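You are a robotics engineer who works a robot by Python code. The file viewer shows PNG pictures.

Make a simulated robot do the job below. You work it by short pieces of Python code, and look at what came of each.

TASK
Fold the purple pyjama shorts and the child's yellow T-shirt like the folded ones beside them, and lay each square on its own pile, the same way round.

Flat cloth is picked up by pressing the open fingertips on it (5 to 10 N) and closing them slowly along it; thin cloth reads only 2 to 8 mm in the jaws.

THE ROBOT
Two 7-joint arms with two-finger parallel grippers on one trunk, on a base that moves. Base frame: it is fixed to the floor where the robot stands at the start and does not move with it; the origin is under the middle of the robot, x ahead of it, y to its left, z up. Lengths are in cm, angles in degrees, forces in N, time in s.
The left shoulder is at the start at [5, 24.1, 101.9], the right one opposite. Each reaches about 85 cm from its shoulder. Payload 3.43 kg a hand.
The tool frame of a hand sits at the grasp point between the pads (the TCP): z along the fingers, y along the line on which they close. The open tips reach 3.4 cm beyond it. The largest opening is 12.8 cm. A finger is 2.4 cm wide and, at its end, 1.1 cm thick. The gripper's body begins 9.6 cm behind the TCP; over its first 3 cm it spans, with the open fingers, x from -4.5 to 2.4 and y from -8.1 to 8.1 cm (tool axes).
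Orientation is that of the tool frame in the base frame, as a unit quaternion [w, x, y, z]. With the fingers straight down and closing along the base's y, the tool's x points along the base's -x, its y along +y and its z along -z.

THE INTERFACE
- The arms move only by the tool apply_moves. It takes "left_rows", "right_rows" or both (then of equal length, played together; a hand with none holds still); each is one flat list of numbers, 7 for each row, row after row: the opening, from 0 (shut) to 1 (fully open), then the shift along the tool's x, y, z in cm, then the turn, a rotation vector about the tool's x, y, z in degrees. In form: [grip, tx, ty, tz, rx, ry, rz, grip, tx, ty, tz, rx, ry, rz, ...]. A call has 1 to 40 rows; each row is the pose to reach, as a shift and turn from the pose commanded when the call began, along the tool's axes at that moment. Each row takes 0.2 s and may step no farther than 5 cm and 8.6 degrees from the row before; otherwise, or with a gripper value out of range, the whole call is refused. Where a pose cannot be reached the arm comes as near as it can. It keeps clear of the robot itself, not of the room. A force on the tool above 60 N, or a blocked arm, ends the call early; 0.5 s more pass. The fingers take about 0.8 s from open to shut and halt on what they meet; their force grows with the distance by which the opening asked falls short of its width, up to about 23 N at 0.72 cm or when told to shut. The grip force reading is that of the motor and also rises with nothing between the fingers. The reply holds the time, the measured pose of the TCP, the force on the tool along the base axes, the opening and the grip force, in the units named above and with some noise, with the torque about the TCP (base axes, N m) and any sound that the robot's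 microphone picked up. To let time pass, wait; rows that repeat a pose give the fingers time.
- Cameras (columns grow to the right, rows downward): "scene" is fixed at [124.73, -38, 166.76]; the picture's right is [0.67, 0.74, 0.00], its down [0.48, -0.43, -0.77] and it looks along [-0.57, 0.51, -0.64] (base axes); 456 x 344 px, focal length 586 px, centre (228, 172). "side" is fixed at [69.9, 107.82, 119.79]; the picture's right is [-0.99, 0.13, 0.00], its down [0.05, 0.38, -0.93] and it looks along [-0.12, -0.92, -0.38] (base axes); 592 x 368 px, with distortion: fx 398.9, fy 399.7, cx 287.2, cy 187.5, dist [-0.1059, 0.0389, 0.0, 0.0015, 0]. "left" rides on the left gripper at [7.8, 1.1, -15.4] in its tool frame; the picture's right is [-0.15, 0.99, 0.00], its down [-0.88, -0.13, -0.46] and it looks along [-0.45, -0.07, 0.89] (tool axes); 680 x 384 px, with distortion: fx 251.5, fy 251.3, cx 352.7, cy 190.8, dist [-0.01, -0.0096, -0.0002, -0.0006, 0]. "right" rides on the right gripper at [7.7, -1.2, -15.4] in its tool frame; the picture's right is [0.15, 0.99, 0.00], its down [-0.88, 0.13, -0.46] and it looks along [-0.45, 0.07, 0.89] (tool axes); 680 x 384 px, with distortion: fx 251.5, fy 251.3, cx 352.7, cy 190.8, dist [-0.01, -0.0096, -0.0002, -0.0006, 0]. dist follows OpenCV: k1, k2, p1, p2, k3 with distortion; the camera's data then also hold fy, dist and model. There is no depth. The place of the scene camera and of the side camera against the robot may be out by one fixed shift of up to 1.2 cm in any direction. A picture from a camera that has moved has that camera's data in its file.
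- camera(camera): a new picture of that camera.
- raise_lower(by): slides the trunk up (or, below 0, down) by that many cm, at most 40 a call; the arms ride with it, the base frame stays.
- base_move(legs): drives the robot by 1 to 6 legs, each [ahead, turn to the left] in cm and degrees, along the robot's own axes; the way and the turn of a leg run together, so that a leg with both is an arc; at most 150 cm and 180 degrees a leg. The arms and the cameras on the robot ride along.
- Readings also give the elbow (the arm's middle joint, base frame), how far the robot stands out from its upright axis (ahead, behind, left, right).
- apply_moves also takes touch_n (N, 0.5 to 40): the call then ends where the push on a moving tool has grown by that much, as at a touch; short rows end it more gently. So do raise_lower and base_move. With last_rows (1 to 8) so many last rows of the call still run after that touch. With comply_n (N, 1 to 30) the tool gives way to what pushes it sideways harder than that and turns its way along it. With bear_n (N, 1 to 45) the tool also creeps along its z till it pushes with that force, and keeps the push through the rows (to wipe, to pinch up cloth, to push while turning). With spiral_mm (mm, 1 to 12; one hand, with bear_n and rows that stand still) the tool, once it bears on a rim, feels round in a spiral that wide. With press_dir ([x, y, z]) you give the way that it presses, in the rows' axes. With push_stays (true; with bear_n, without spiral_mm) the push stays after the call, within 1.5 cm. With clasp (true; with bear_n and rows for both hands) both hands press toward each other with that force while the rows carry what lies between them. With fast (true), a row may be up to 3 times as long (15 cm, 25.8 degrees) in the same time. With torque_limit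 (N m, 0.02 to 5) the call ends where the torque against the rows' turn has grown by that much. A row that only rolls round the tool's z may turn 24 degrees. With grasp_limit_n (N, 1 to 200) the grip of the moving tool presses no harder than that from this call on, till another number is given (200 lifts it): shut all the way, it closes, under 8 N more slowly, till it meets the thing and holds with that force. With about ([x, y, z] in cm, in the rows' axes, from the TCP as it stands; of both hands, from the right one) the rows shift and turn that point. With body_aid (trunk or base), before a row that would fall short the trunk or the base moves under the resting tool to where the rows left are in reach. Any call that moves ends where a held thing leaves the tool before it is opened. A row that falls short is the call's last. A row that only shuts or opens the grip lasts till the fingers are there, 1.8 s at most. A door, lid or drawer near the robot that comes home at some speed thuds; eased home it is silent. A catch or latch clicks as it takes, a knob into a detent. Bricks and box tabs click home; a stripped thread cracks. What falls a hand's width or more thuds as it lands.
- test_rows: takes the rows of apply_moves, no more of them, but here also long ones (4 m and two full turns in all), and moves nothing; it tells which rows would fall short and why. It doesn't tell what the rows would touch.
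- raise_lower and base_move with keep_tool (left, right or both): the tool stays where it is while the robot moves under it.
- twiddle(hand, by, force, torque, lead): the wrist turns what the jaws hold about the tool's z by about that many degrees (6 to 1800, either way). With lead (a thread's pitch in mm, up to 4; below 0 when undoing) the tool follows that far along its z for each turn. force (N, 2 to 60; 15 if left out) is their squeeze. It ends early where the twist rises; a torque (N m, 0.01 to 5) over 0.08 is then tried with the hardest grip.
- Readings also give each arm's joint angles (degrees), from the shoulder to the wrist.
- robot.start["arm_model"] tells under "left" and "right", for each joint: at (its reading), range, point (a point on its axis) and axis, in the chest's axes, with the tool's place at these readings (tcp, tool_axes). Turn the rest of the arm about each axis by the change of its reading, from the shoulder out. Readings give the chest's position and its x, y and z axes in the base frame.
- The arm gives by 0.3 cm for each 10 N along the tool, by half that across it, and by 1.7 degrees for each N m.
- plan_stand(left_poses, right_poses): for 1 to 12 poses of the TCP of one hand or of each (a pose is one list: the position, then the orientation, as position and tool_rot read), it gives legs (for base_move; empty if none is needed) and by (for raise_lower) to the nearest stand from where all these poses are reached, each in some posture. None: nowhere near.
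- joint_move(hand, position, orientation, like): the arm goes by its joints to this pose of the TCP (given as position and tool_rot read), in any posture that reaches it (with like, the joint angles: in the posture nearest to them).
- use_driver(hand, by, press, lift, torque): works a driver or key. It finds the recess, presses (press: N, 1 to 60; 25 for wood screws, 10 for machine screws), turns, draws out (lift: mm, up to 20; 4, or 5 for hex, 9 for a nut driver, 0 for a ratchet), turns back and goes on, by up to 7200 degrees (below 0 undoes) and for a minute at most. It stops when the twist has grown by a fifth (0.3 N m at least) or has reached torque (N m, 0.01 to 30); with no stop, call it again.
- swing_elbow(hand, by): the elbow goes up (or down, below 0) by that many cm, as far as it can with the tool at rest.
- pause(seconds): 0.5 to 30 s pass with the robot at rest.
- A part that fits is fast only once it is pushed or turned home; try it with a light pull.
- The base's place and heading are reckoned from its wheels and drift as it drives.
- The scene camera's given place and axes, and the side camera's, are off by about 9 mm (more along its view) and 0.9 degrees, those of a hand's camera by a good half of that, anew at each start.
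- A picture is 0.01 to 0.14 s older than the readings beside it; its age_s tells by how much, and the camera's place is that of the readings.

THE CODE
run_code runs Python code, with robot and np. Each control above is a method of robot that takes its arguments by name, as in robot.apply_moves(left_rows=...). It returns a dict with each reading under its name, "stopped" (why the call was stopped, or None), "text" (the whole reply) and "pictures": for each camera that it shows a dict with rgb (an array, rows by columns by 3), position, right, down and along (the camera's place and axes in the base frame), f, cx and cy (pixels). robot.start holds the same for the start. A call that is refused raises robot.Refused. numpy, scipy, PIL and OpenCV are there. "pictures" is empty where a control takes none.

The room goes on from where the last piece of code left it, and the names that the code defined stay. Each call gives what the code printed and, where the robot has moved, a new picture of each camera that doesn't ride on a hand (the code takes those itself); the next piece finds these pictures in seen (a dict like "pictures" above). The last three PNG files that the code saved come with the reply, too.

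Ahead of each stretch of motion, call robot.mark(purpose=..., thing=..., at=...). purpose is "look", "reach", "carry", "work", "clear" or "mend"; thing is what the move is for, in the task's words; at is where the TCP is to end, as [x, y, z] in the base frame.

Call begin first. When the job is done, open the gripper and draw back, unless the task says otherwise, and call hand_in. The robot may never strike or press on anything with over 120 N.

Request:
begin()

```text
The code runs in /workdir/runs/start0.
clock: 0.0
left_position: [43.88, 33.68, 112.8]
left_tool_rot: [0.0, 0.0, 1.0, 0.0]
left_force: [0.0, 0.0, 0.0]
left_ft_torque: [0.0, 0.0, 0.0]
left_opening: 12.8
left_finger_force: 0.1
left_joint angles: [-24.3, 144.4, 43.1, 67.8, 134.8, -109.6, 18.3]
left_elbow: [17.1, 41.0, 125.0]
right_position: [43.62, -6.13, 106.81]
right_tool_rot: [0.0, 0.001, 1.0, 0.0]
right_force: [0.0, 0.0, 0.0]
right_ft_torque: [0.0, 0.0, 0.0]
right_opening: 12.8
right_finger_force: 0.0
right_joint angles: [139.8, 13.1, -111.5, 73.6, -42.2, 97.9, -125.6]
right_elbow: [25.3, -29.3, 124.8]
trunk travel left (down, up): [-19.0, 21.1]
robot x, y, heading: [0.21, 0.13, 0.1]
stands out: [48.0, 28.0, 48.0, 36.0]
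chest position: [0.0, 0.0, 101.91]
chest axes: [[1.0, 0.0, 0.0], [0.0, 1.0, 0.0], [0.0, 0.0, 1.0]]
at 0 s; pictures: scene, side
```

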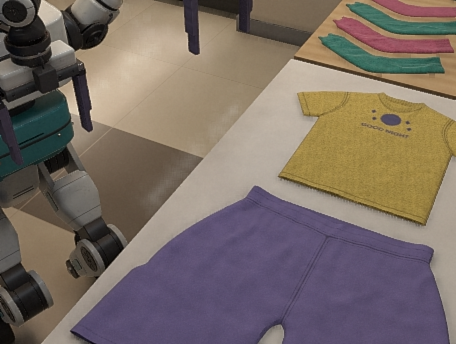

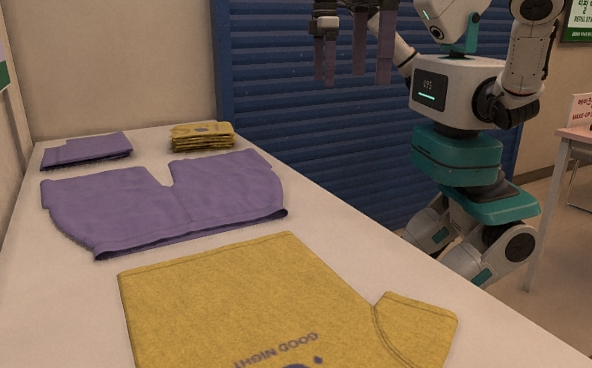

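```python
import numpy as np, cv2, json
from PIL import Image
print(robot.start.keys())
print(robot.start['text'] if 'text' in robot.start else '')
P={}
for c in ['scene','side','left','right']:
    r=robot.camera(camera=c)
    P[c]=r['pictures'][c]
    print(c,{k:v for k,v in P[c].items() if k!='rgb'})
def save(p,name,s=2,crop=None):
    im=p['rgb'] if isinstance(p,dict) else p
    if crop: im=im[crop[1]:crop[3],crop[0]:crop[2]]
    im=cv2.resize(np.asarray(im,np.uint8),None,fx=s,fy=s,interpolation=cv2.INTER_CUBIC)
    Image.fromarray(im).save(name)
save(P['left'],'l.png');save(P['right'],'r.png');save(P['side'],'s.png',2.5)
print(robot.start['arm_model'])
```

```text
dict_keys(['stopped', 'text', 'clock', 'left_position', 'left_tool_rot', 'left_force', 'left_ft_torque', 'left_opening', 'left_finger_force', 'left_joint angles', 'left_elbow', 'right_position', 'right_tool_rot', 'right_force', 'right_ft_torque', 'right_opening', 'right_finger_force', 'right_joint angles', 'right_elbow', 'trunk travel left (down, up)', 'robot x, y, heading', 'stands out', 'chest position', 'chest axes', 'pictures', 'arm_model'])
clock: 0.0
left_position: [43.88, 33.68, 112.8]
left_tool_rot: [0.0, 0.0, 1.0, 0.0]
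left_force: [0.0, 0.0, 0.0]
left_ft_torque: [0.0, 0.0, 0.0]
left_opening: 12.8
left_finger_force: 0.1
left_joint angles: [-24.3, 144.4, 43.1, 67.8, 134.8, -109.6, 18.3]
left_elbow: [17.1, 41.0, 125.0]
right_position: [43.62, -6.13, 106.81]
right_tool_rot: [0.0, 0.001, 1.0, 0.0]
right_force: [0.0, 0.0, 0.0]
right_ft_torque: [0.0, 0.0, 0.0]
right_opening: 12.8
right_finger_force: 0.0
right_joint angles: [139.8, 13.1, -111.5, 73.6, -42.2, 97.9, -125.6]
right_elbow: [25.3, -29.3, 124.8]
trunk travel left (down, up): [-19.0, 21.1]
robot x, y, heading: [0.21, 0.13, 0.1]
stands out: [48.0, 28.0, 48.0, 36.0]
chest position: [0.0, 0.0, 101.91]
chest axes: [[1.0, 0.0, 0.0], [0.0, 1.0, 0.0], [0.0, 0.0, 1.0]]
scene {'position': array([124.73, -38.  , 166.76]), 'right': array([0.6713, 0.7411, 0.    ]), 'down': array([ 0.4764, -0.4316, -0.766 ]), 'along': array([-0.5677,  0.5143, -0.6428]), 'f': 585.8, 'cx': 228.0, 'cy': 172.0, 'age_s': 0.114}
side {'position': array([ 69.9 , 107.82, 119.79]), 'right': array([-0.9914,  0.131 ,  0.    ]), 'down': array([ 0.0495,  0.375 , -0.9257]), 'along': array([-0.1212, -0.9177, -0.3783]), 'f': 398.9, 'cx': 287.2, 'cy': 187.5, 'fy': 399.7, 'dist': array([-0.1059,  0.0389,  0.    ,  0.0015,  0.    ]), 'model': 'radial', 'age_s': 0.103}
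left {'position': array([ 36.12,  34.77, 128.21]), 'right': array([1.470e-01, 9.892e-01, 8.000e-04]), 'down': array([ 0.8805, -0.1311,  0.4555]), 'along': array([ 0.4506, -0.0663, -0.8903]), 'f': 251.5, 'cx': 352.7, 'cy': 190.8, 'fy': 251.3, 'dist': array([-0.01  , -0.0096, -0.0002, -0.0006,  0.    ]), 'model': 'radial', 'age_s': 0.025}
right {'position': array([ 35.82,  -7.42, 122.19]), 'right': array([-1.446e-01,  9.895e-01,  8.000e-04]), 'down': array([0.8808, 0.1284, 0.4557]), 'along': array([ 0.4508,  0.0667, -0.8902]), 'f': 251.5, 'cx': 352.7, 'cy': 190.8, 'fy': 251.3, 'dist': array([-0.01  , -0.0096, -0.0002, -0.0006,  0.    ]), 'model': 'radial', 'age_s': 0.026}
{'left': {'at': [-24.34, 144.43, 43.06, 67.84, 134.77, -109.62, 18.27], 'range': [[-66.0, 170.0], [-23.0, 147.0], [-147.0, 147.0], [2.0, 144.0], [-164.0, 164.0], [-115.0, 115.0], [-172.0, 172.0]], 'point': [[5.0, 17.68, 0.0], [5.0, 24.12, 0.0], [8.12, 29.52, 6.89], [17.05, 41.04, 23.1], [25.63, 39.7, 27.65], [43.88, 33.68, 34.5], [43.88, 33.68, 29.0]], 'axis': [[0.0, -1.0, 0.0], [0.9111, 0.0, -0.4121], [-0.3352, -0.5816, -0.7412], [0.447, 0.5943, -0.6686], [-0.8945, 0.2951, -0.3358], [-0.3132, -0.9497, -0.0002], [-0.0001, -0.0002, 1.0]], 'slides': [False, False, False, False, False, False, False], 'tcp': [43.88, 33.68, 10.9], 'tool_axes': [[-1.0, -0.0004, -0.0001], [-0.0004, 1.0, 0.0002], [0.0001, 0.0002, -1.0]]}, 'right': {'at': [139.75, 13.13, -111.48, 73.58, -42.15, 97.91, -125.57], 'range': [[-66.0, 170.0], [-23.0, 147.0], [-147.0, 147.0], [2.0, 144.0], [-164.0, 164.0], [-115.0, 115.0], [-172.0, 172.0]], 'point': [[5.0, -17.67, 0.0], [5.0, -24.11, 0.0], [10.85, -26.23, 6.91], [25.34, -29.34, 22.89], [31.85, -22.56, 25.69], [43.62, -6.14, 28.5], [43.62, -6.14, 23.0]], 'axis': [[0.0, -1.0, 0.0], [0.7633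, 0.0, -0.6461], [0.6292, -0.2271, 0.7433], [-0.6565, 0.3566, 0.6647], [0.5769, 0.805, 0.138], [-0.8128, 0.5825, 0.0], [0.0002, 0.0004, -1.0]], 'slides': [False, False, False, False, False, False, False], 'tcp': [43.62, -6.13, 4.9], 'tool_axes': [[-1.0, 0.001, -0.0002], [0.001, 1.0, 0.0004], [0.0002, 0.0004, -1.0]]}}
at 0 s; pictures: l.png, r.png, s.png
```

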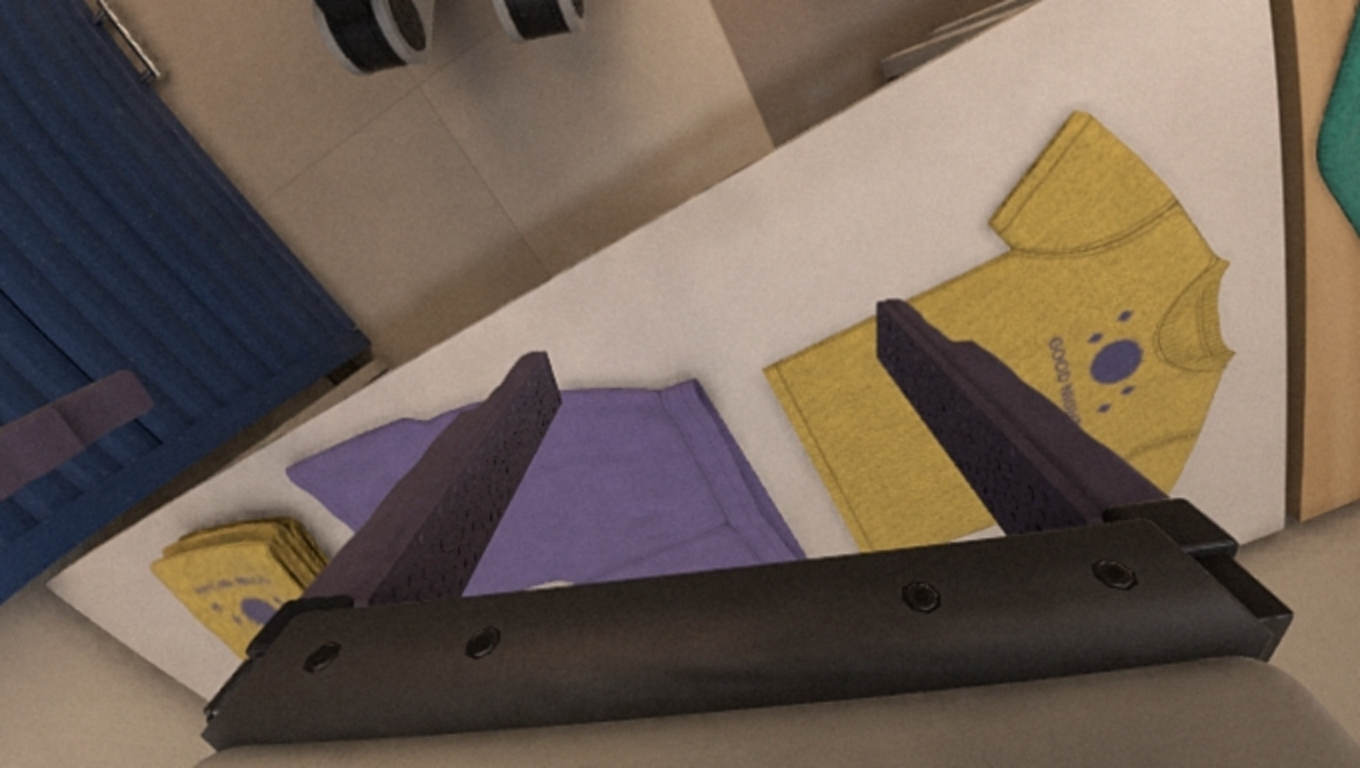

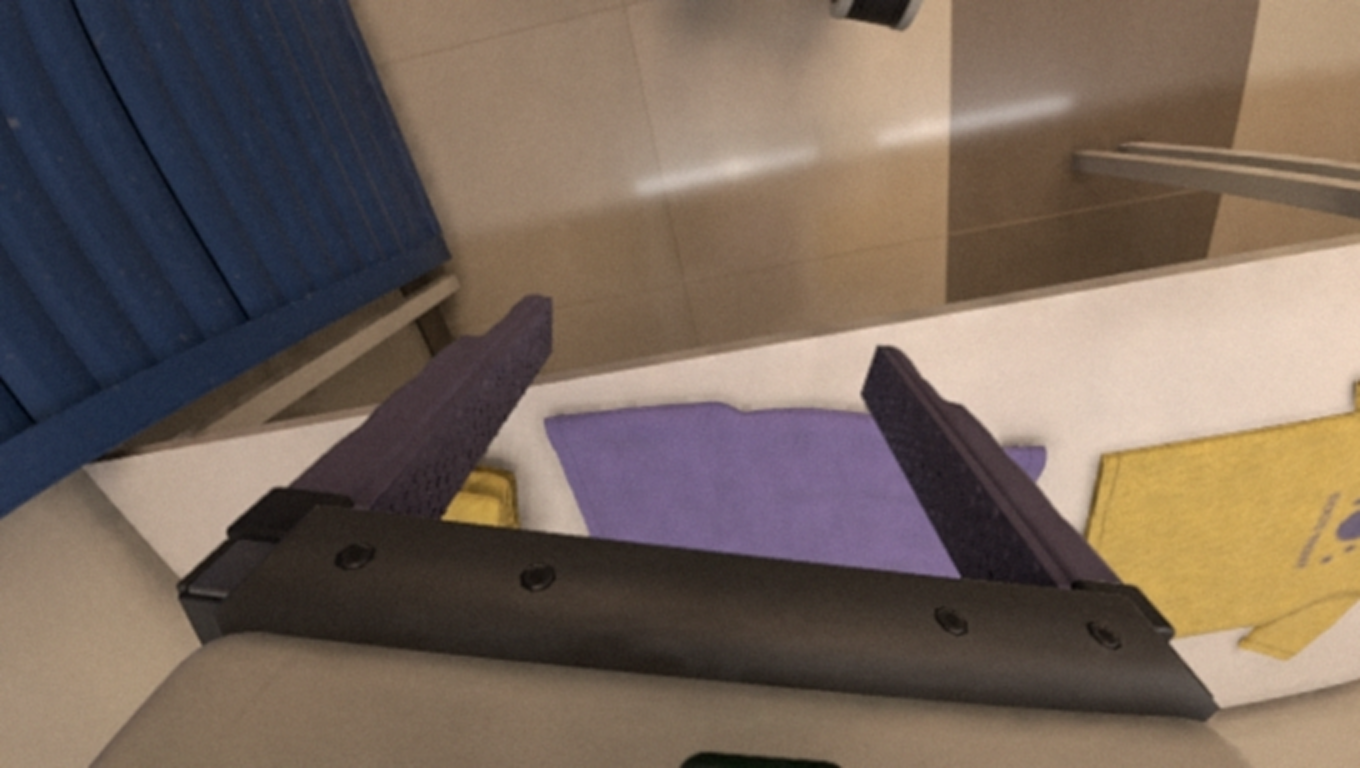

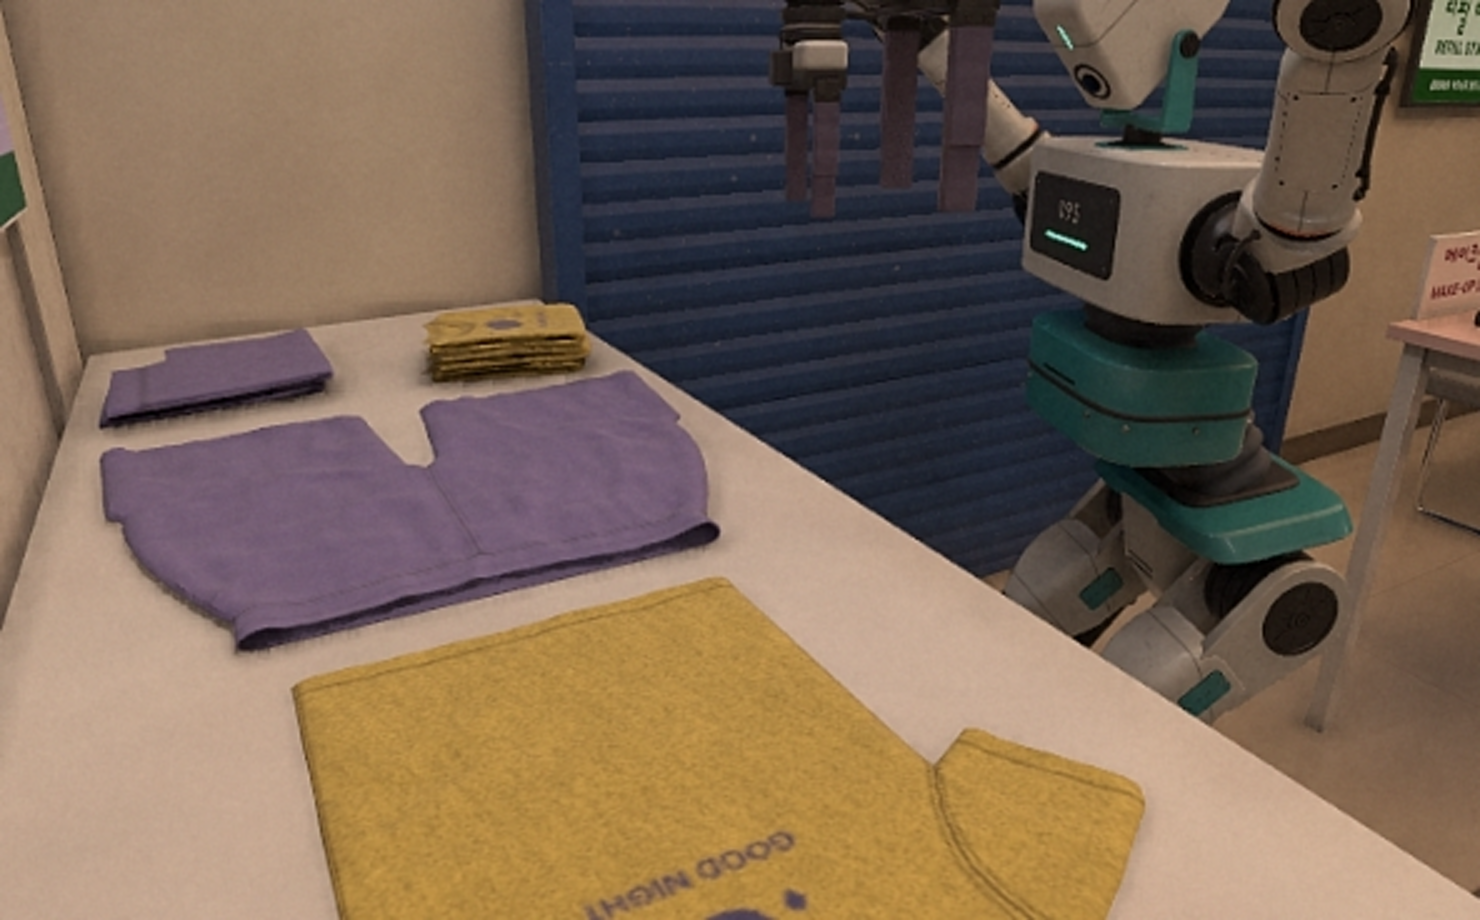

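```python
def Kd(p):
    K=np.array([[p['f'],0,p['cx']],[0,p.get('fy',p['f']),p['cy']],[0,0,1.]])
    return K,np.array(p.get('dist',np.zeros(5)),float)
def Rm(p): return np.array([p['right'],p['down'],p['along']],float)
def ray(p,uv):
    K,d=Kd(p)
    n=cv2.undistortPointsIter(np.array([[uv]],float),K,d,None,None,(cv2.TERM_CRITERIA_COUNT|cv2.TERM_CRITERIA_EPS,50,1e-9))[0,0]
    v=Rm(p).T@np.array([n[0],n[1],1.]); return np.array(p['position'],float),v/np.linalg.norm(v)
def onz(p,uv,z):
    o,v=ray(p,uv); return o+v*(z-o[2])/v[2]
def proj(p,X):
    X=np.asarray(X,float).reshape(-1,3)
    c=(X-p['position'])@Rm(p).T
    K,d=Kd(p)
    x=c[:,0]/c[:,2];y=c[:,1]/c[:,2];r2=x*x+y*y
    k=1+d[0]*r2+d[1]*r2*r2+d[4]*r2**3
    xd=x*k+2*d[2]*x*y+d[3]*(r2+2*x*x); yd=y*k+d[2]*(r2+2*y*y)+2*d[3]*x*y
    uv=np.stack([K[0,0]*xd+K[0,2],K[1,1]*yd+K[1,2]],1)
    uv[(c[:,2]<=0)|(r2>3.5)]=-1e4
    return uv
def tri(obs):
    A=np.zeros((3,3));b=np.zeros(3);rs=[]
    for p,uv in obs:
        o,v=ray(p,uv);M=np.eye(3)-np.outer(v,v);A+=M;b+=M@o;rs.append((o,M))
    X=np.linalg.solve(A,b)
    return X.round(2),[round(float(np.linalg.norm(M@(X-o))),2) for o,M in rs]
sc,sd,L,R=P['scene'],P['side'],P['left'],P['right']
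print('hem near',tri([(sc,(278.5,176)),(sd,(290,231)),(L,(382,185)),(R,(551.5,227))]))
print('hem far',tri([(sc,(426,225)),(sd,(117,274))]))
print('sleeve lower',tri([(sc,(303,115)),(sd,(386,291.5)),(L,(495,111))]))
print('sleeve upper',tri([(sc,(298,93)),(sd,(457,317)),(L,(541,55.5))]))
print('waist near',tri([(sc,(255,186)),(sd,(286,210)),(L,(348,190)),(R,(522,224))]))
print('leg near',tri([(sc,(71,331)),(sd,(252,148.5)),(L,(143,235)),(R,(272.5,210))]))
save(sc,'sc.png',3)
save(sd,'s.png',6,(20,105,260,185))
save(L,'l.png',8,(60,240,180,345))
```

```text
hem near (array([59.24, 37.13, 81.34]), [1.02, 0.78, 0.37, 0.7])
hem far (array([90.12, 49.1 , 81.63]), [1.03, 1.03])
sleeve lower (array([47.19, 58.89, 81.84]), [1.04, 0.89, 0.26])
sleeve upper (array([39.01, 65.93, 81.52]), [1.05, 0.78, 0.41])
waist near (array([58.96, 29.95, 82.41]), [1.0, 0.91, 0.49, 0.86])
leg near (array([ 63.71, -18.51,  81.83]), [0.62, 1.21, 0.32, 1.11])
at 0 s; pictures: sc.png, s.png, l.png
```

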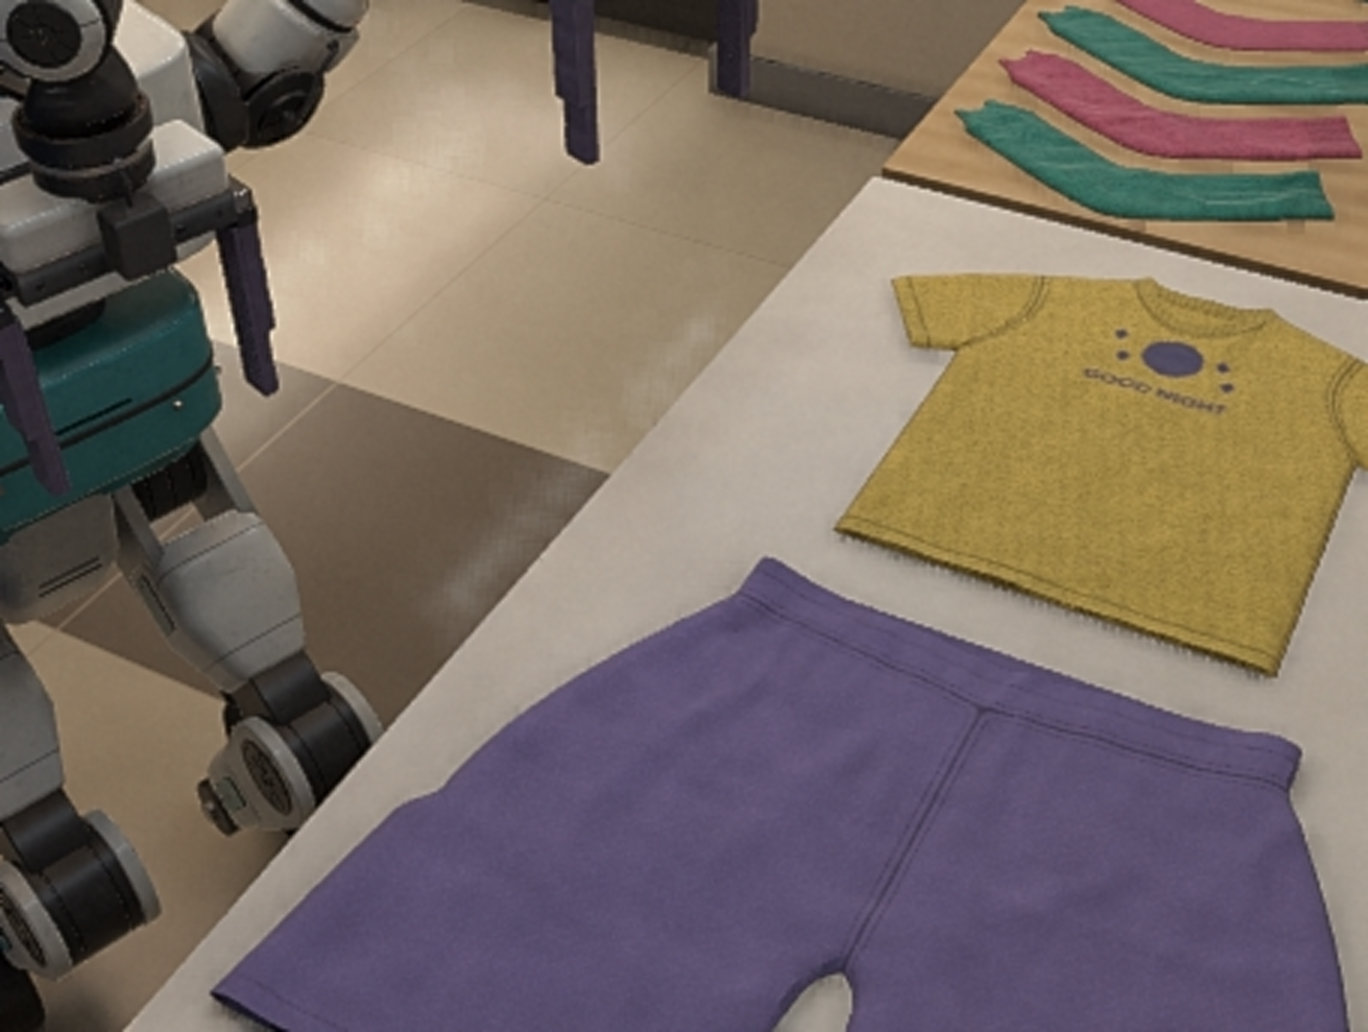

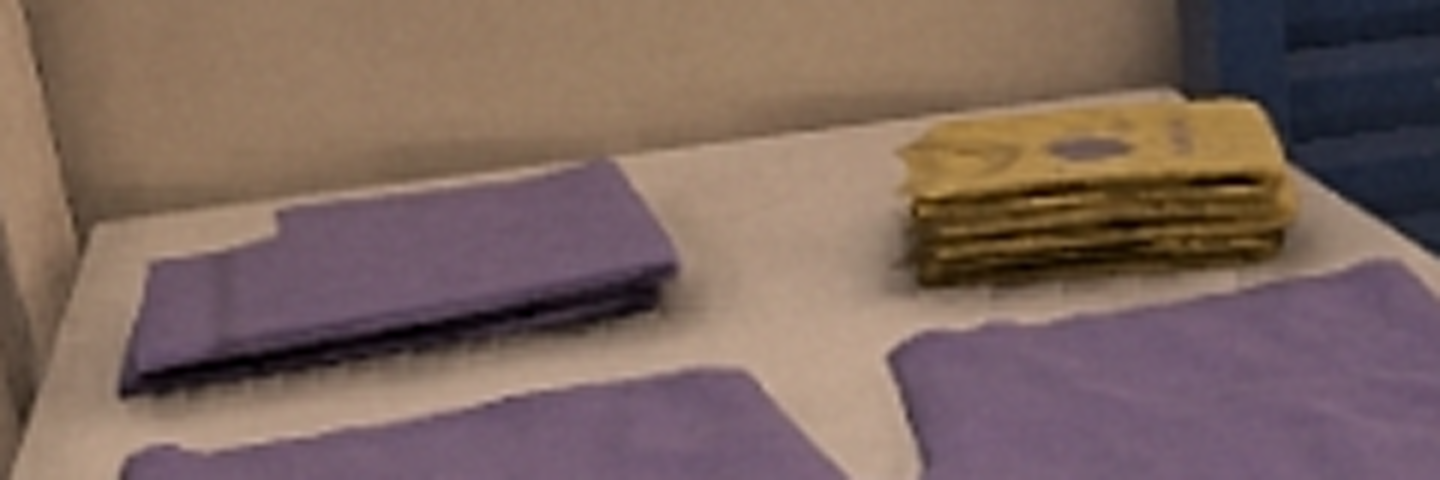

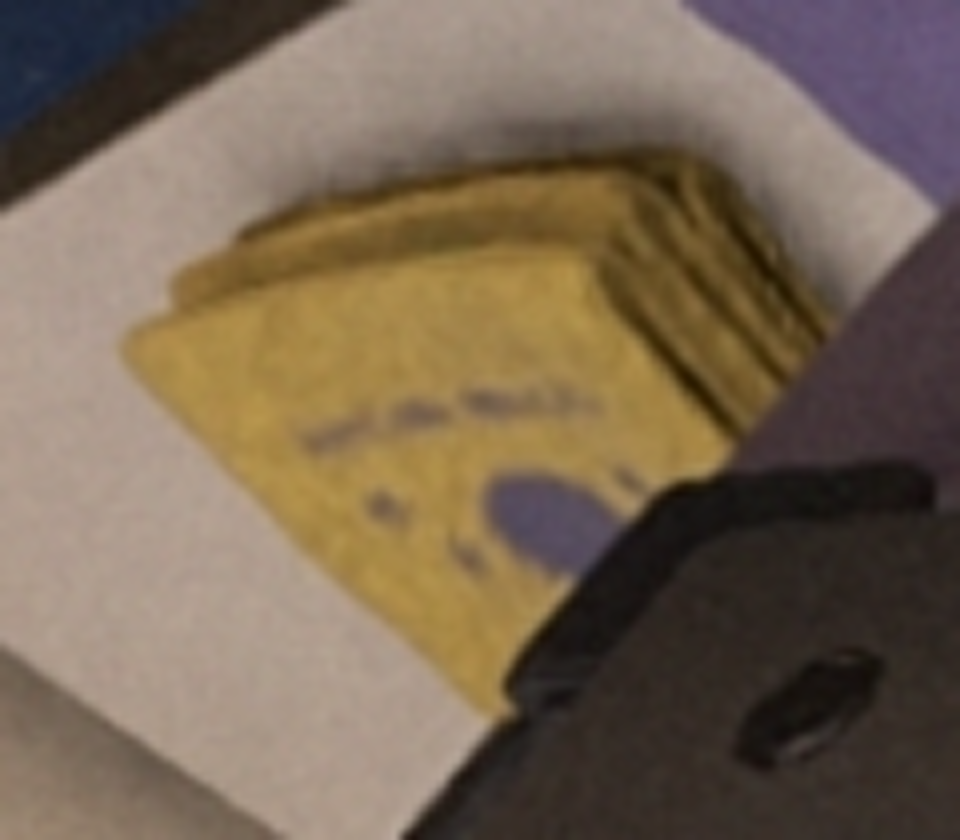

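```python
def top(p,z,xr=(25,145),yr=(-65,95),s=8,grid=10,Rz=0,org=(0,0)):
    # image: up=+x, left=+y (in a frame turned by Rz)
    W=int((yr[1]-yr[0])*s);H=int((xr[1]-xr[0])*s)
    u,v=np.meshgrid(np.arange(W),np.arange(H))
    x=xr[1]-v/s;y=yr[1]-u/s
    c,sn=np.cos(np.radians(Rz)),np.sin(np.radians(Rz))
    X=np.stack([org[0]+c*x-sn*y,org[1]+sn*x+c*y,np.full_like(x,z,dtype=float)],-1).reshape(-1,3)
    uv=proj(p,X).astype(np.float32).reshape(H,W,2)
    im=cv2.remap(np.asarray(p['rgb'],np.uint8),uv[...,0],uv[...,1],cv2.INTER_CUBIC)
    im=np.ascontiguousarray(im)
    if grid:
        ov=im.copy()
        for gx in np.arange(np.ceil(xr[0]/grid)*grid,xr[1],grid):
            r=int((xr[1]-gx)*s);cv2.line(ov,(0,r),(W,r),(255,255,255),1);cv2.putText(im,'%g'%gx,(2,r-2),0,0.45,(255,40,40),1);cv2.putText(ov,'%g'%gx,(2,r-2),0,0.45,(255,40,40),1)
        for gy in np.arange(np.ceil(yr[0]/grid)*grid,yr[1],grid):
            q=int((yr[1]-gy)*s);cv2.line(ov,(q,0),(q,H),(255,255,255),1);cv2.putText(im,'%g'%gy,(q+2,12),0,0.45,(255,40,40),1);cv2.putText(ov,'%g'%gy,(q+2,12),0,0.45,(255,40,40),1)
        im=cv2.addWeighted(im,0.72,ov,0.28,0)
    return im
Image.fromarray(top(sd,81.3)).save('t1.png')
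Image.fromarray(top(sc,81.3)).save('t2.png')
Image.fromarray(top(L,81.3)).save('t3.png')
```

```text
at 0 s; pictures: t1.png, t2.png, t3.png
```

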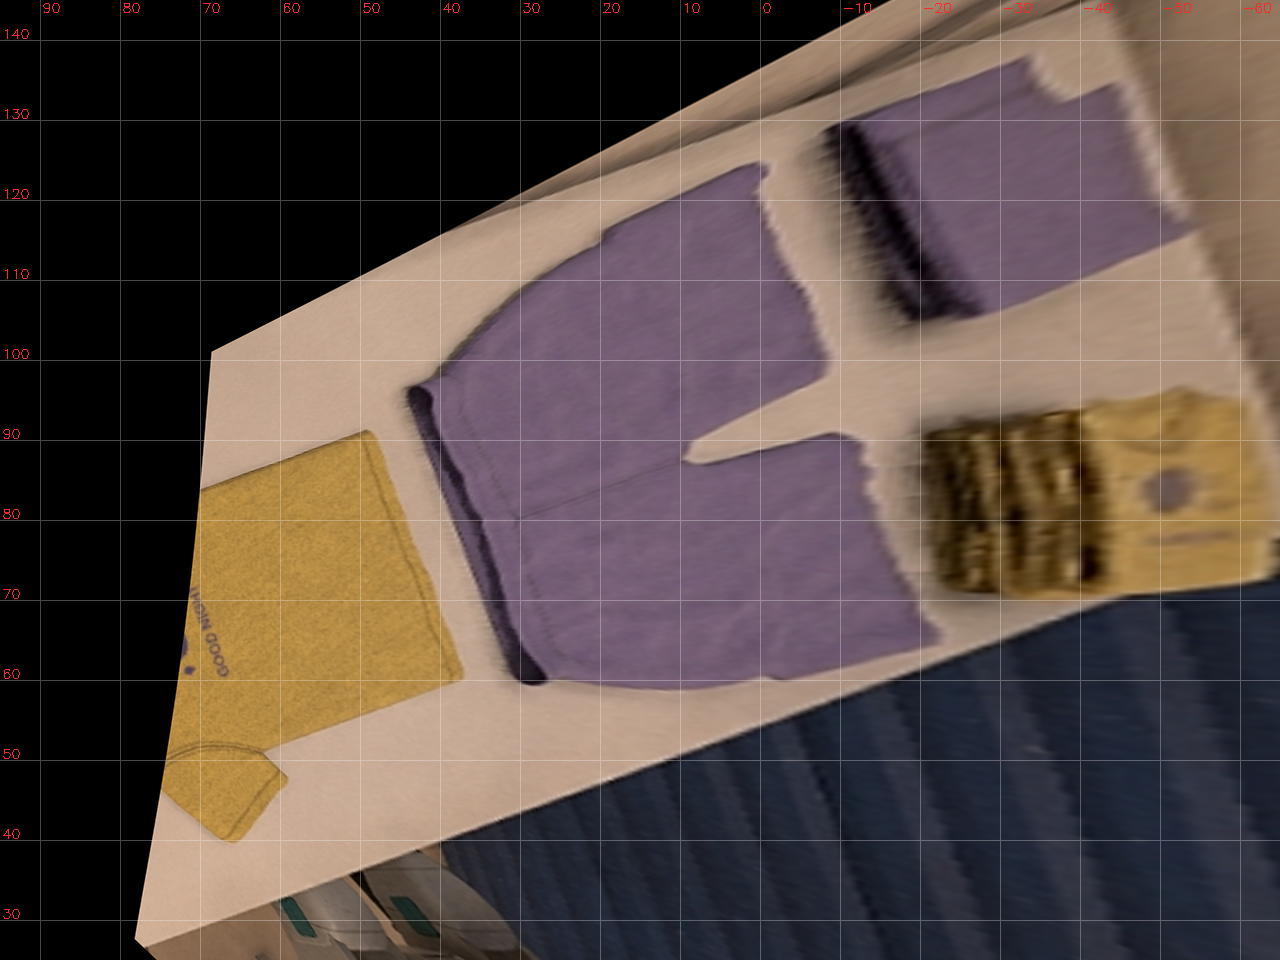

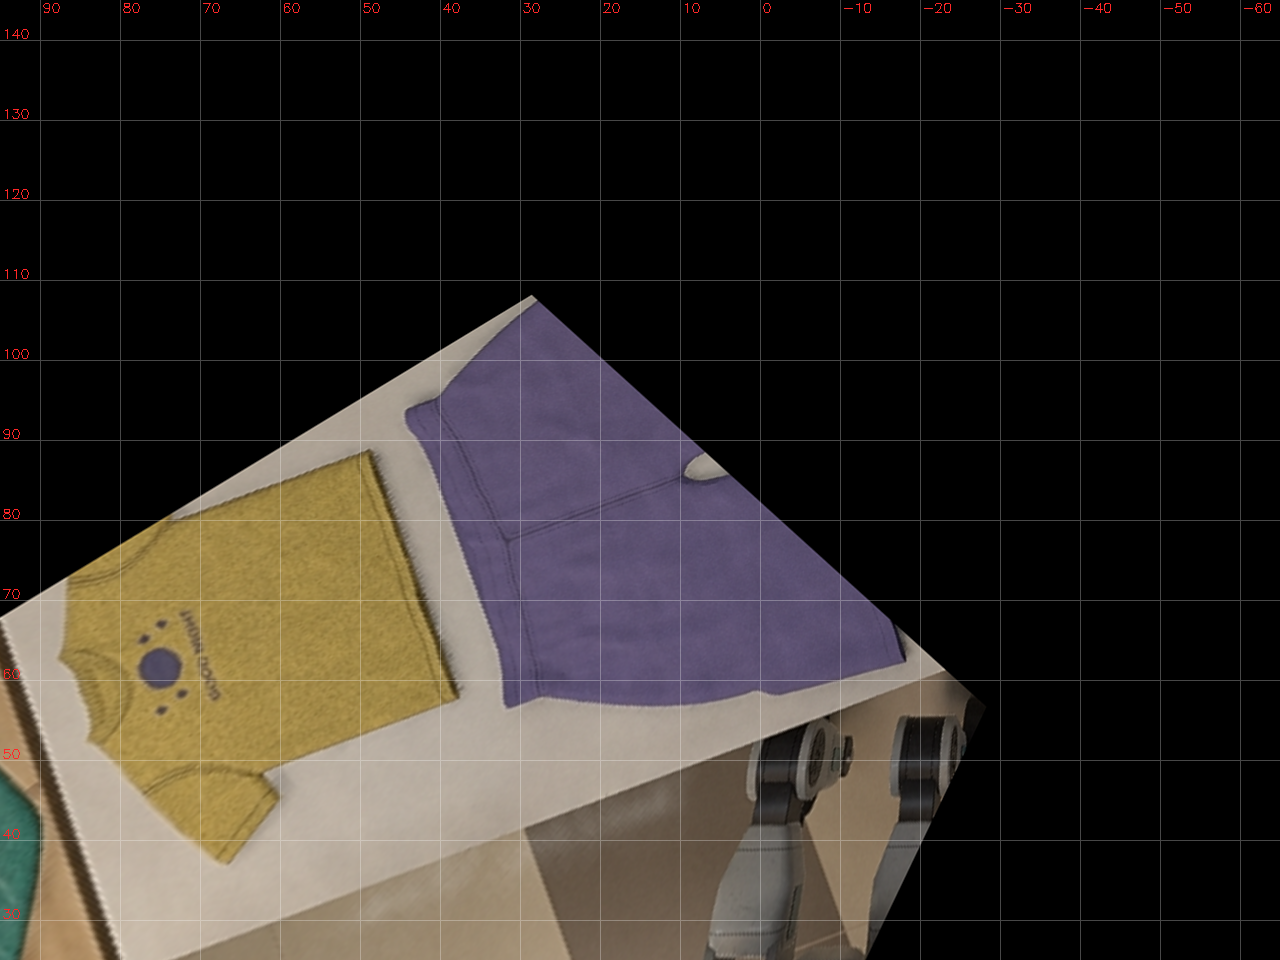

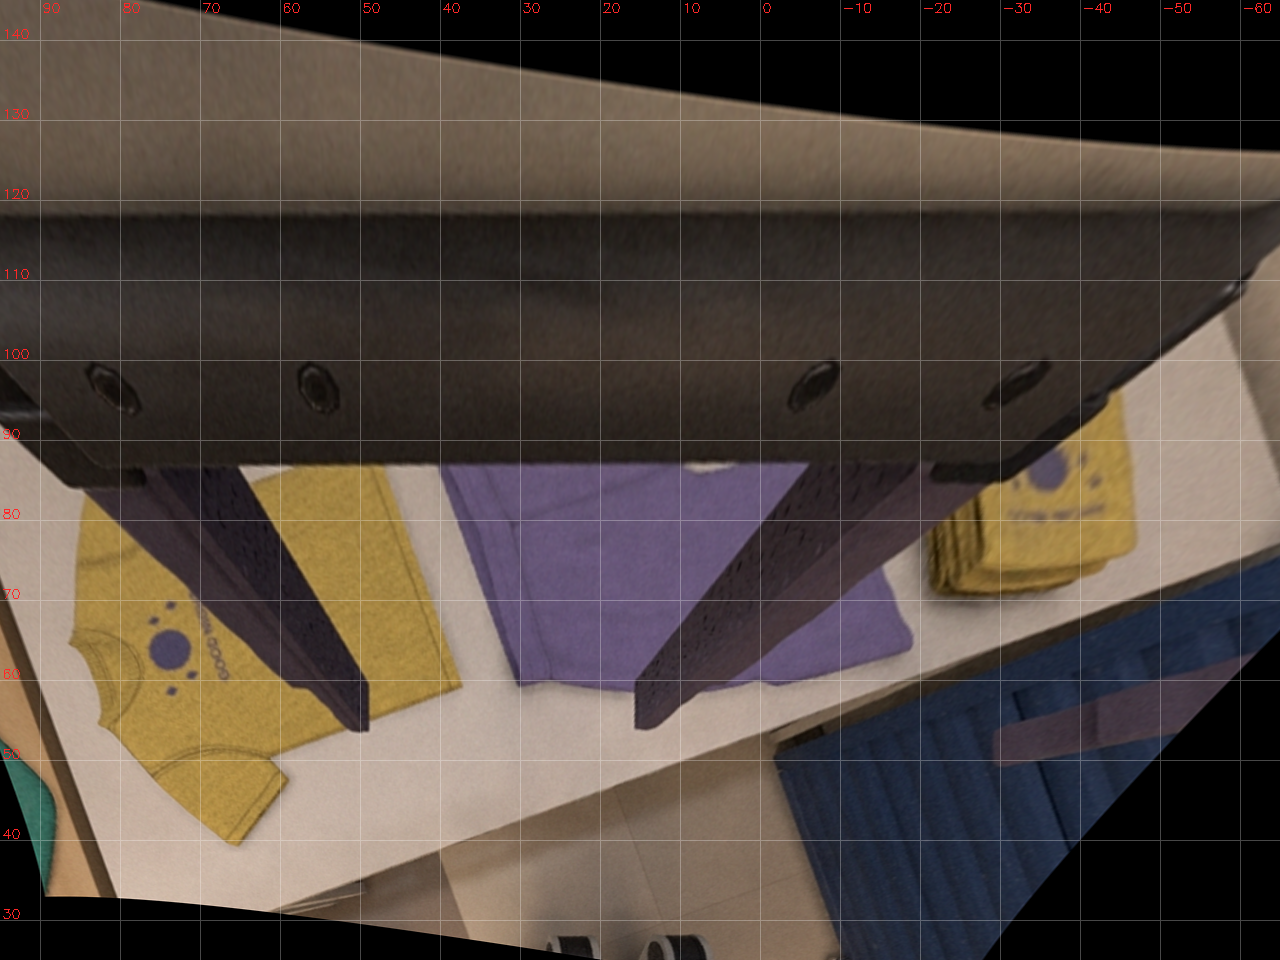

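```python
TH=19.7
def T2B(p):
    c,s=np.cos(np.radians(TH)),np.sin(np.radians(TH));p=np.array(p,float);q=p.copy()
    q[...,0]=c*p[...,0]-s*p[...,1];q[...,1]=s*p[...,0]+c*p[...,1];return q
def B2T(p):
    c,s=np.cos(np.radians(TH)),np.sin(np.radians(TH));p=np.array(p,float);q=p.copy()
    q[...,0]=c*p[...,0]+s*p[...,1];q[...,1]=-s*p[...,0]+c*p[...,1];return q
def avg(cam,n=6):
    ps=[robot.camera(camera=cam)['pictures'][cam] for i in range(n)]
    p=dict(ps[-1]);p['rgb']=np.mean([q['rgb'].astype(float) for q in ps],0).round().astype(np.uint8);return p
sd0=avg('side');sc0=avg('scene');L0=avg('left');R0=avg('right')
Image.fromarray(top(sd0,81.3,(45,130),(-100,70),8,Rz=TH)).save('t1.png')
save(sd0,'s.png',4,(380,40,592,330))
save(sd0,'s2.png',8,(30,115,245,175))
for n,uv in [('tableR near',(44,233)),]:
    print(n,B2T(onz(R0,uv,81)))
for uv in [(222,128),(190,40),(175,0)]:
    print('shutter foot',B2T(onz(R0,uv,0)))
for uv in [(184,168),(80,40)]:
    print('shutter foot L',B2T(onz(L0,uv,0)))
print('legs',B2T(onz(R0,(228,142),0)),B2T(onz(R0,(540,81),0)),B2T(onz(L0,(443,33),0)))
print('wheels',onz(L0,(190,36),8),onz(L0,(272,20),8),onz(R0,(440,14),8))
print(robot.camera(camera='side')['clock'])
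```

```text
tableR near [ 48.86294194 -88.88453494  81.        ]
shutter foot [ 46.44195497 -86.68918523   0.        ]
shutter foot [  8.95549612 -84.38494262   0.        ]
shutter foot [ -5.39175048 -83.88324996   0.        ]
shutter foot L [ 47.3900061  -85.41862237   0.        ]
shutter foot L [-22.15841268 -82.78697903   0.        ]
legs [ 53.53950992 -86.71503278   0.        ] [54.68450469 62.63667048  0.        ] [54.00280808 60.94777593  0.        ]
wheels [ 16.12750589 -29.9493427    8.        ] [16.10688248  5.16656488  8.        ] [14.56522005 22.95254173  8.        ]
Traceback (most recent call last):
  File "code4", line 24, in <module>
    print(robot.camera(camera='side')['clock'])
          ~~~~~~~~~~~~~~~~~~~~~~~~~~~^^^^^^^^^
KeyError: 'clock'
at 0 s; pictures: t1.png, s.png, s2.png
```

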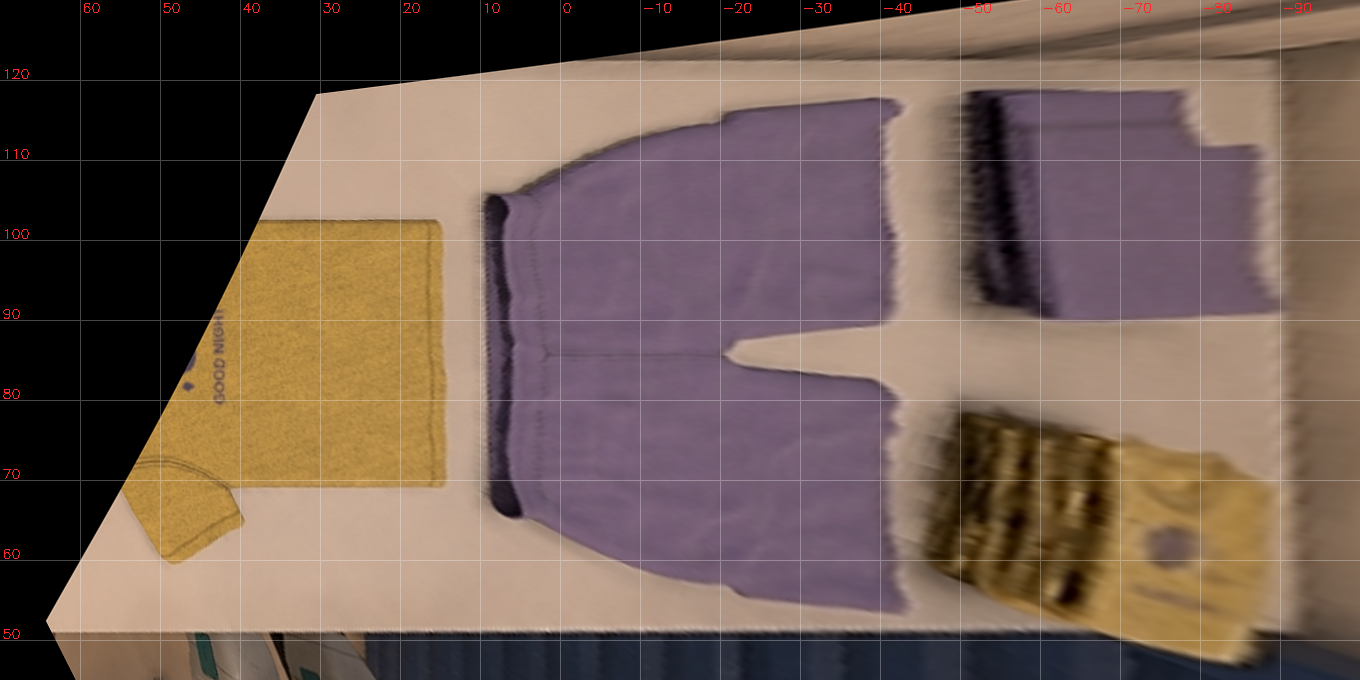

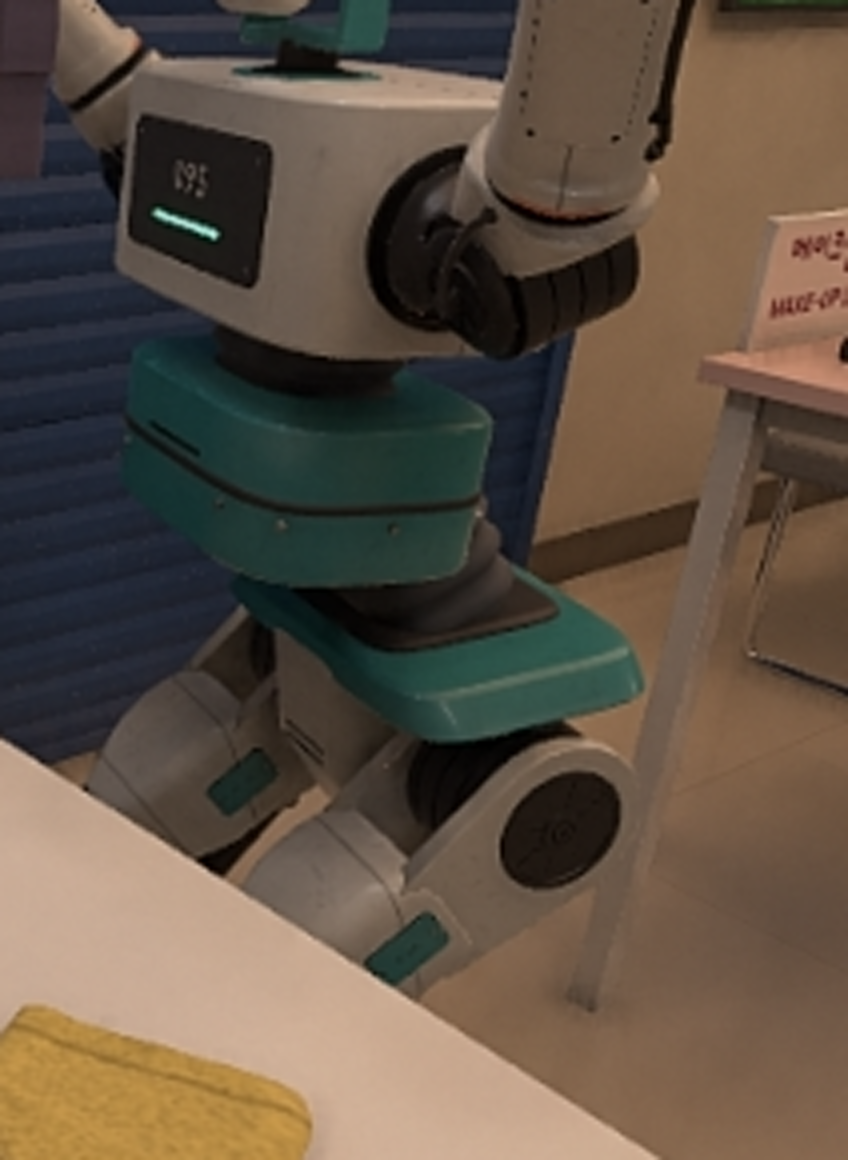

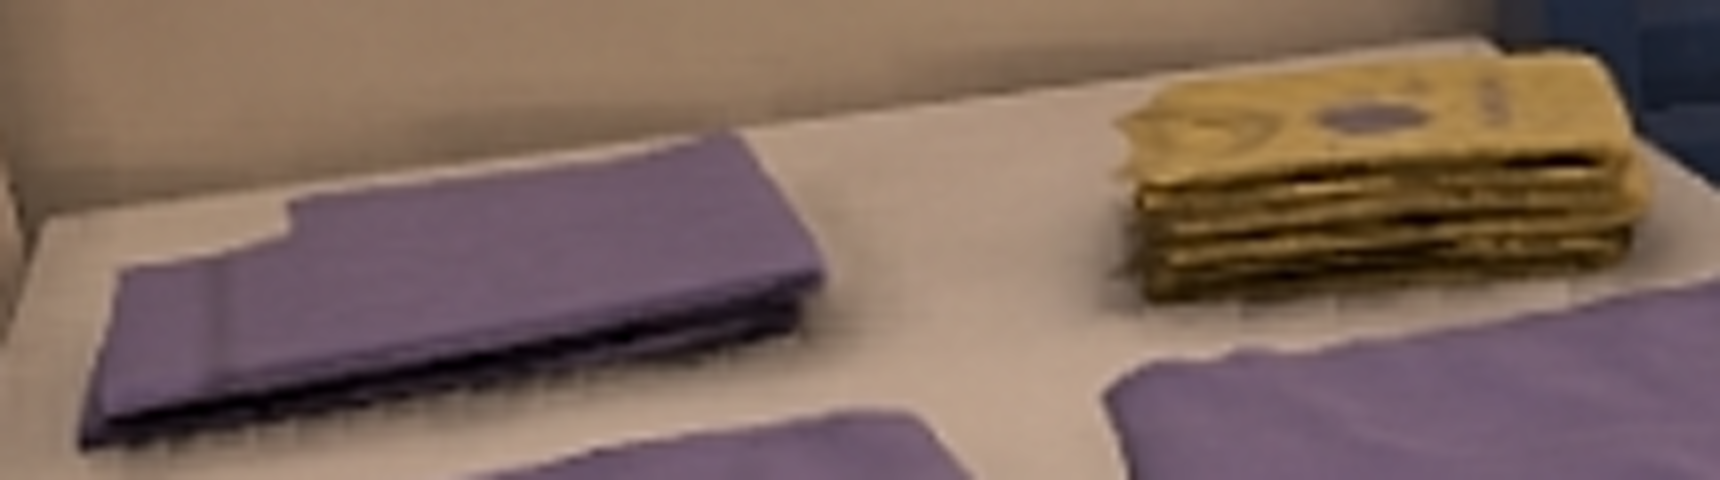

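```python
def ony(p,uv,y):
    o,v=ray(p,uv); return (o+v*(y-o[1])/v[1]).round(1)
print('slot',ony(sd0,(423.5,149.5),0),tri([(sd0,(423.5,149.5)),(sc0,(35,136))]))
print('screw',tri([(sd0,(434.7,165.8)),(sc0,(59.3,134.7))]))
print('display',ony(sd0,(428,90),0),ony(sd0,(426,106),0))
print('teal bottom',ony(sd0,(428,174),0),'top',ony(sd0,(424,134),0))
print('hip plate',ony(sd0,(465,207),0),ony(sd0,(458,224),0))
print('knee',ony(sd0,(440,262),16),ony(sd0,(402,235),-16))
print('pink leg',B2T(onz(sd0,(526,292),0)))
from scipy.spatial.transform import Rotation as Rot
AM=robot.start['arm_model']
def fk(h,q):
    m=AM[h];Rr=np.eye(3);t=np.zeros(3);pts=[]
    for i in range(7):
        a=np.array(m['axis'][i]);a=a/np.linalg.norm(a);p=np.array(m['point'][i])
        pts.append(Rr@p+t)
        Ri=Rot.from_rotvec(a*np.radians(q[i]-m['at'][i])).as_matrix()
        t=Rr@(p-Ri@p)+t;Rr=Rr@Ri
    return Rr@np.array(m['tcp'])+t,Rr@np.array(m['tool_axes']).T,pts
for e in [2,10,20,30,144]:
    q=list(AM['left']['at']);q[3]=e;pts=fk('left',q)[2];print(e,np.linalg.norm(pts[5]-pts[1]))
def quat(M):
    q=Rot.from_matrix(M).as_quat();return [float(q[3]),float(q[0]),float(q[1]),float(q[2])]
def mat(q): return Rot.from_quat([q[1],q[2],q[3],q[0]]).as_matrix()
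DOWN=np.diag([-1.,1,-1])
def Rz(a): return Rot.from_euler('z',a,degrees=True).as_matrix()
def Ry(a): return Rot.from_euler('y',a,degrees=True).as_matrix()
def Rx(a): return Rot.from_euler('x',a,degrees=True).as_matrix()
def ori(yaw=0,tilt=0,az=0):
    # table frame: fingers down, turned by yaw, then leaned by tilt so that they point toward azimuth az
    return Rz(az)@Ry(-tilt)@Rz(-az)@Rz(yaw)@DOWN
def pose(p,M): return [float(v) for v in T2B(p)]+quat(Rz(TH)@M)
M=ori(0,45,0)
print(robot.plan_stand(right_poses=[pose(np.array([115,-38,82])-3.4*M[:,2],M)],left_poses=[pose(np.array([104,6,82])-3.4*M[:,2],M)])['text'])
```

```text
slot [14.3  0.  85.5] (array([15.  ,  1.85, 86.37]), [0.4, 0.4])
screw (array([14.1 ,  7.98, 83.3 ]), [0.33, 0.33])
display [ 15.1   0.  103.2] [15.2  0.  98.6]
teal bottom [11.7  0.  77.5] top [14.8  0.  90.3]
hip plate [-3.2  0.  65.3] [-1.7  0.  59.2]
knee [12.4 16.  55.9] [ 10.1 -16.   47.2]
pink leg [-74.56858031  -7.05165931   0.        ]
2 61.0620762688181
10 61.11764928953181
20 60.768610655441435
30 59.95721315234667
144 22.66852303144413
legs: [[0.0, -11.3], [38.24, 0.0], [0.0, 41.3]]
by: 10.0
at 0 s; pictures: scene, side
```

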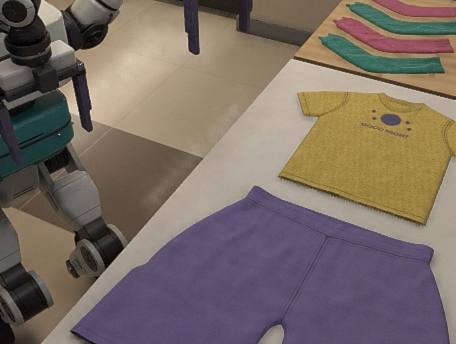

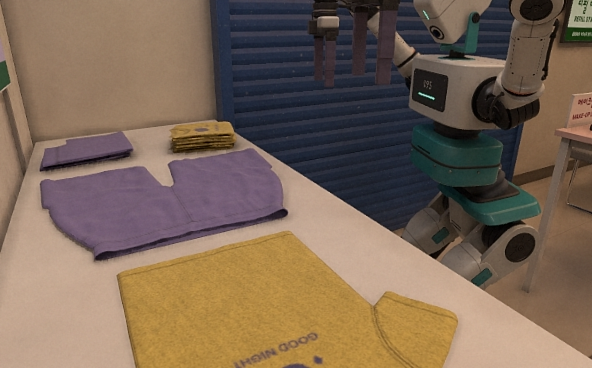

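```python
import time
from scipy.optimize import least_squares
def simlegs(st,legs):
    x,y,h=st
    for s,a in legs:
        ch=s if abs(a)<1e-6 else s*np.sin(np.radians(a)/2)/(np.radians(a)/2)
        x+=ch*np.cos(np.radians(h+a/2));y+=ch*np.sin(np.radians(h+a/2));h+=a
    return np.array([x,y,h])
def standT(r):
    b=r['robot x, y, heading'];p=B2T([b[0],b[1]]);return np.array([p[0],p[1],b[2]-TH])
st=standT(robot.start)
f=lambda v:simlegs(st,[[6,v[0]],[v[1],0],[14,-st[2]-v[0]]])[:2]-[28,-34]
v=least_squares(f,[-40,25]).x
legs=[[6,float(v[0])],[float(v[1]),0],[14,float(-st[2]-v[0])]]
print(legs,[simlegs(st,legs[:i+1]).round(1) for i in range(3)])
robot.mark(purpose='reach',thing='purple pyjama shorts',at=[float(x) for x in T2B([71.6,-40,116.8])])
t0=time.time()
r=robot.base_move(legs=legs);print(r['stopped'],standT(r))
r=robot.raise_lower(by=10);print(r['text'])
print(time.time()-t0)
L1=avg('left',4);R1=avg('right',4)
save(L1,'l.png');save(R1,'r.png')
Image.fromarray(top(R1,82.5,(45,130),(-100,20),10,Rz=TH)).save('t1.png')
```

```text
[[6, -43.14706784280043], [26.169387102876396, 0], [14, 62.74706784280043]] [array([  4.7,  -3.8, -62.7]), array([ 16.6, -27.1, -62.7]), array([ 28., -34.,   0.])]
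None [ 28.31628066 -34.91907859   1.1       ]
clock: 8.5
left_position: [66.95, 23.94, 122.75]
left_tool_rot: [0.0, -0.182, 0.983, 0.0]
left_force: [-0.9, 0.0, -2.0]
left_ft_torque: [-0.04, -0.11, 0.13]
left_opening: 12.8
left_finger_force: 0.0
left_joint angles: [-24.4, 144.5, 43.1, 67.7, 134.8, -109.7, 18.2]
left_elbow: [39.3, 21.2, 134.9]
right_position: [80.92, -13.35, 116.72]
right_tool_rot: [0.0, -0.181, 0.984, 0.0]
right_force: [-1.1, -0.1, -1.9]
right_ft_torque: [-0.13, -0.36, -0.09]
right_opening: 12.8
right_finger_force: 0.0
right_joint angles: [139.7, 13.1, -111.4, 73.5, -42.2, 98.0, -125.6]
right_elbow: [72.1, -41.5, 134.7]
trunk travel left (down, up): [-29.0, 11.1]
robot x, y, heading: [38.44, -23.32, 20.8]
stands out: [48.0, 28.0, 48.0, 36.0]
chest position: [37.96, -23.2, 111.83]
chest axes: [[0.9341, 0.357, -0.0002], [-0.357, 0.9341, 0.0], [0.0002, 0.0001, 1.0]]
6.3280932903289795
at 8 s; pictures: scene, side, l.png, r.png, t1.png
```

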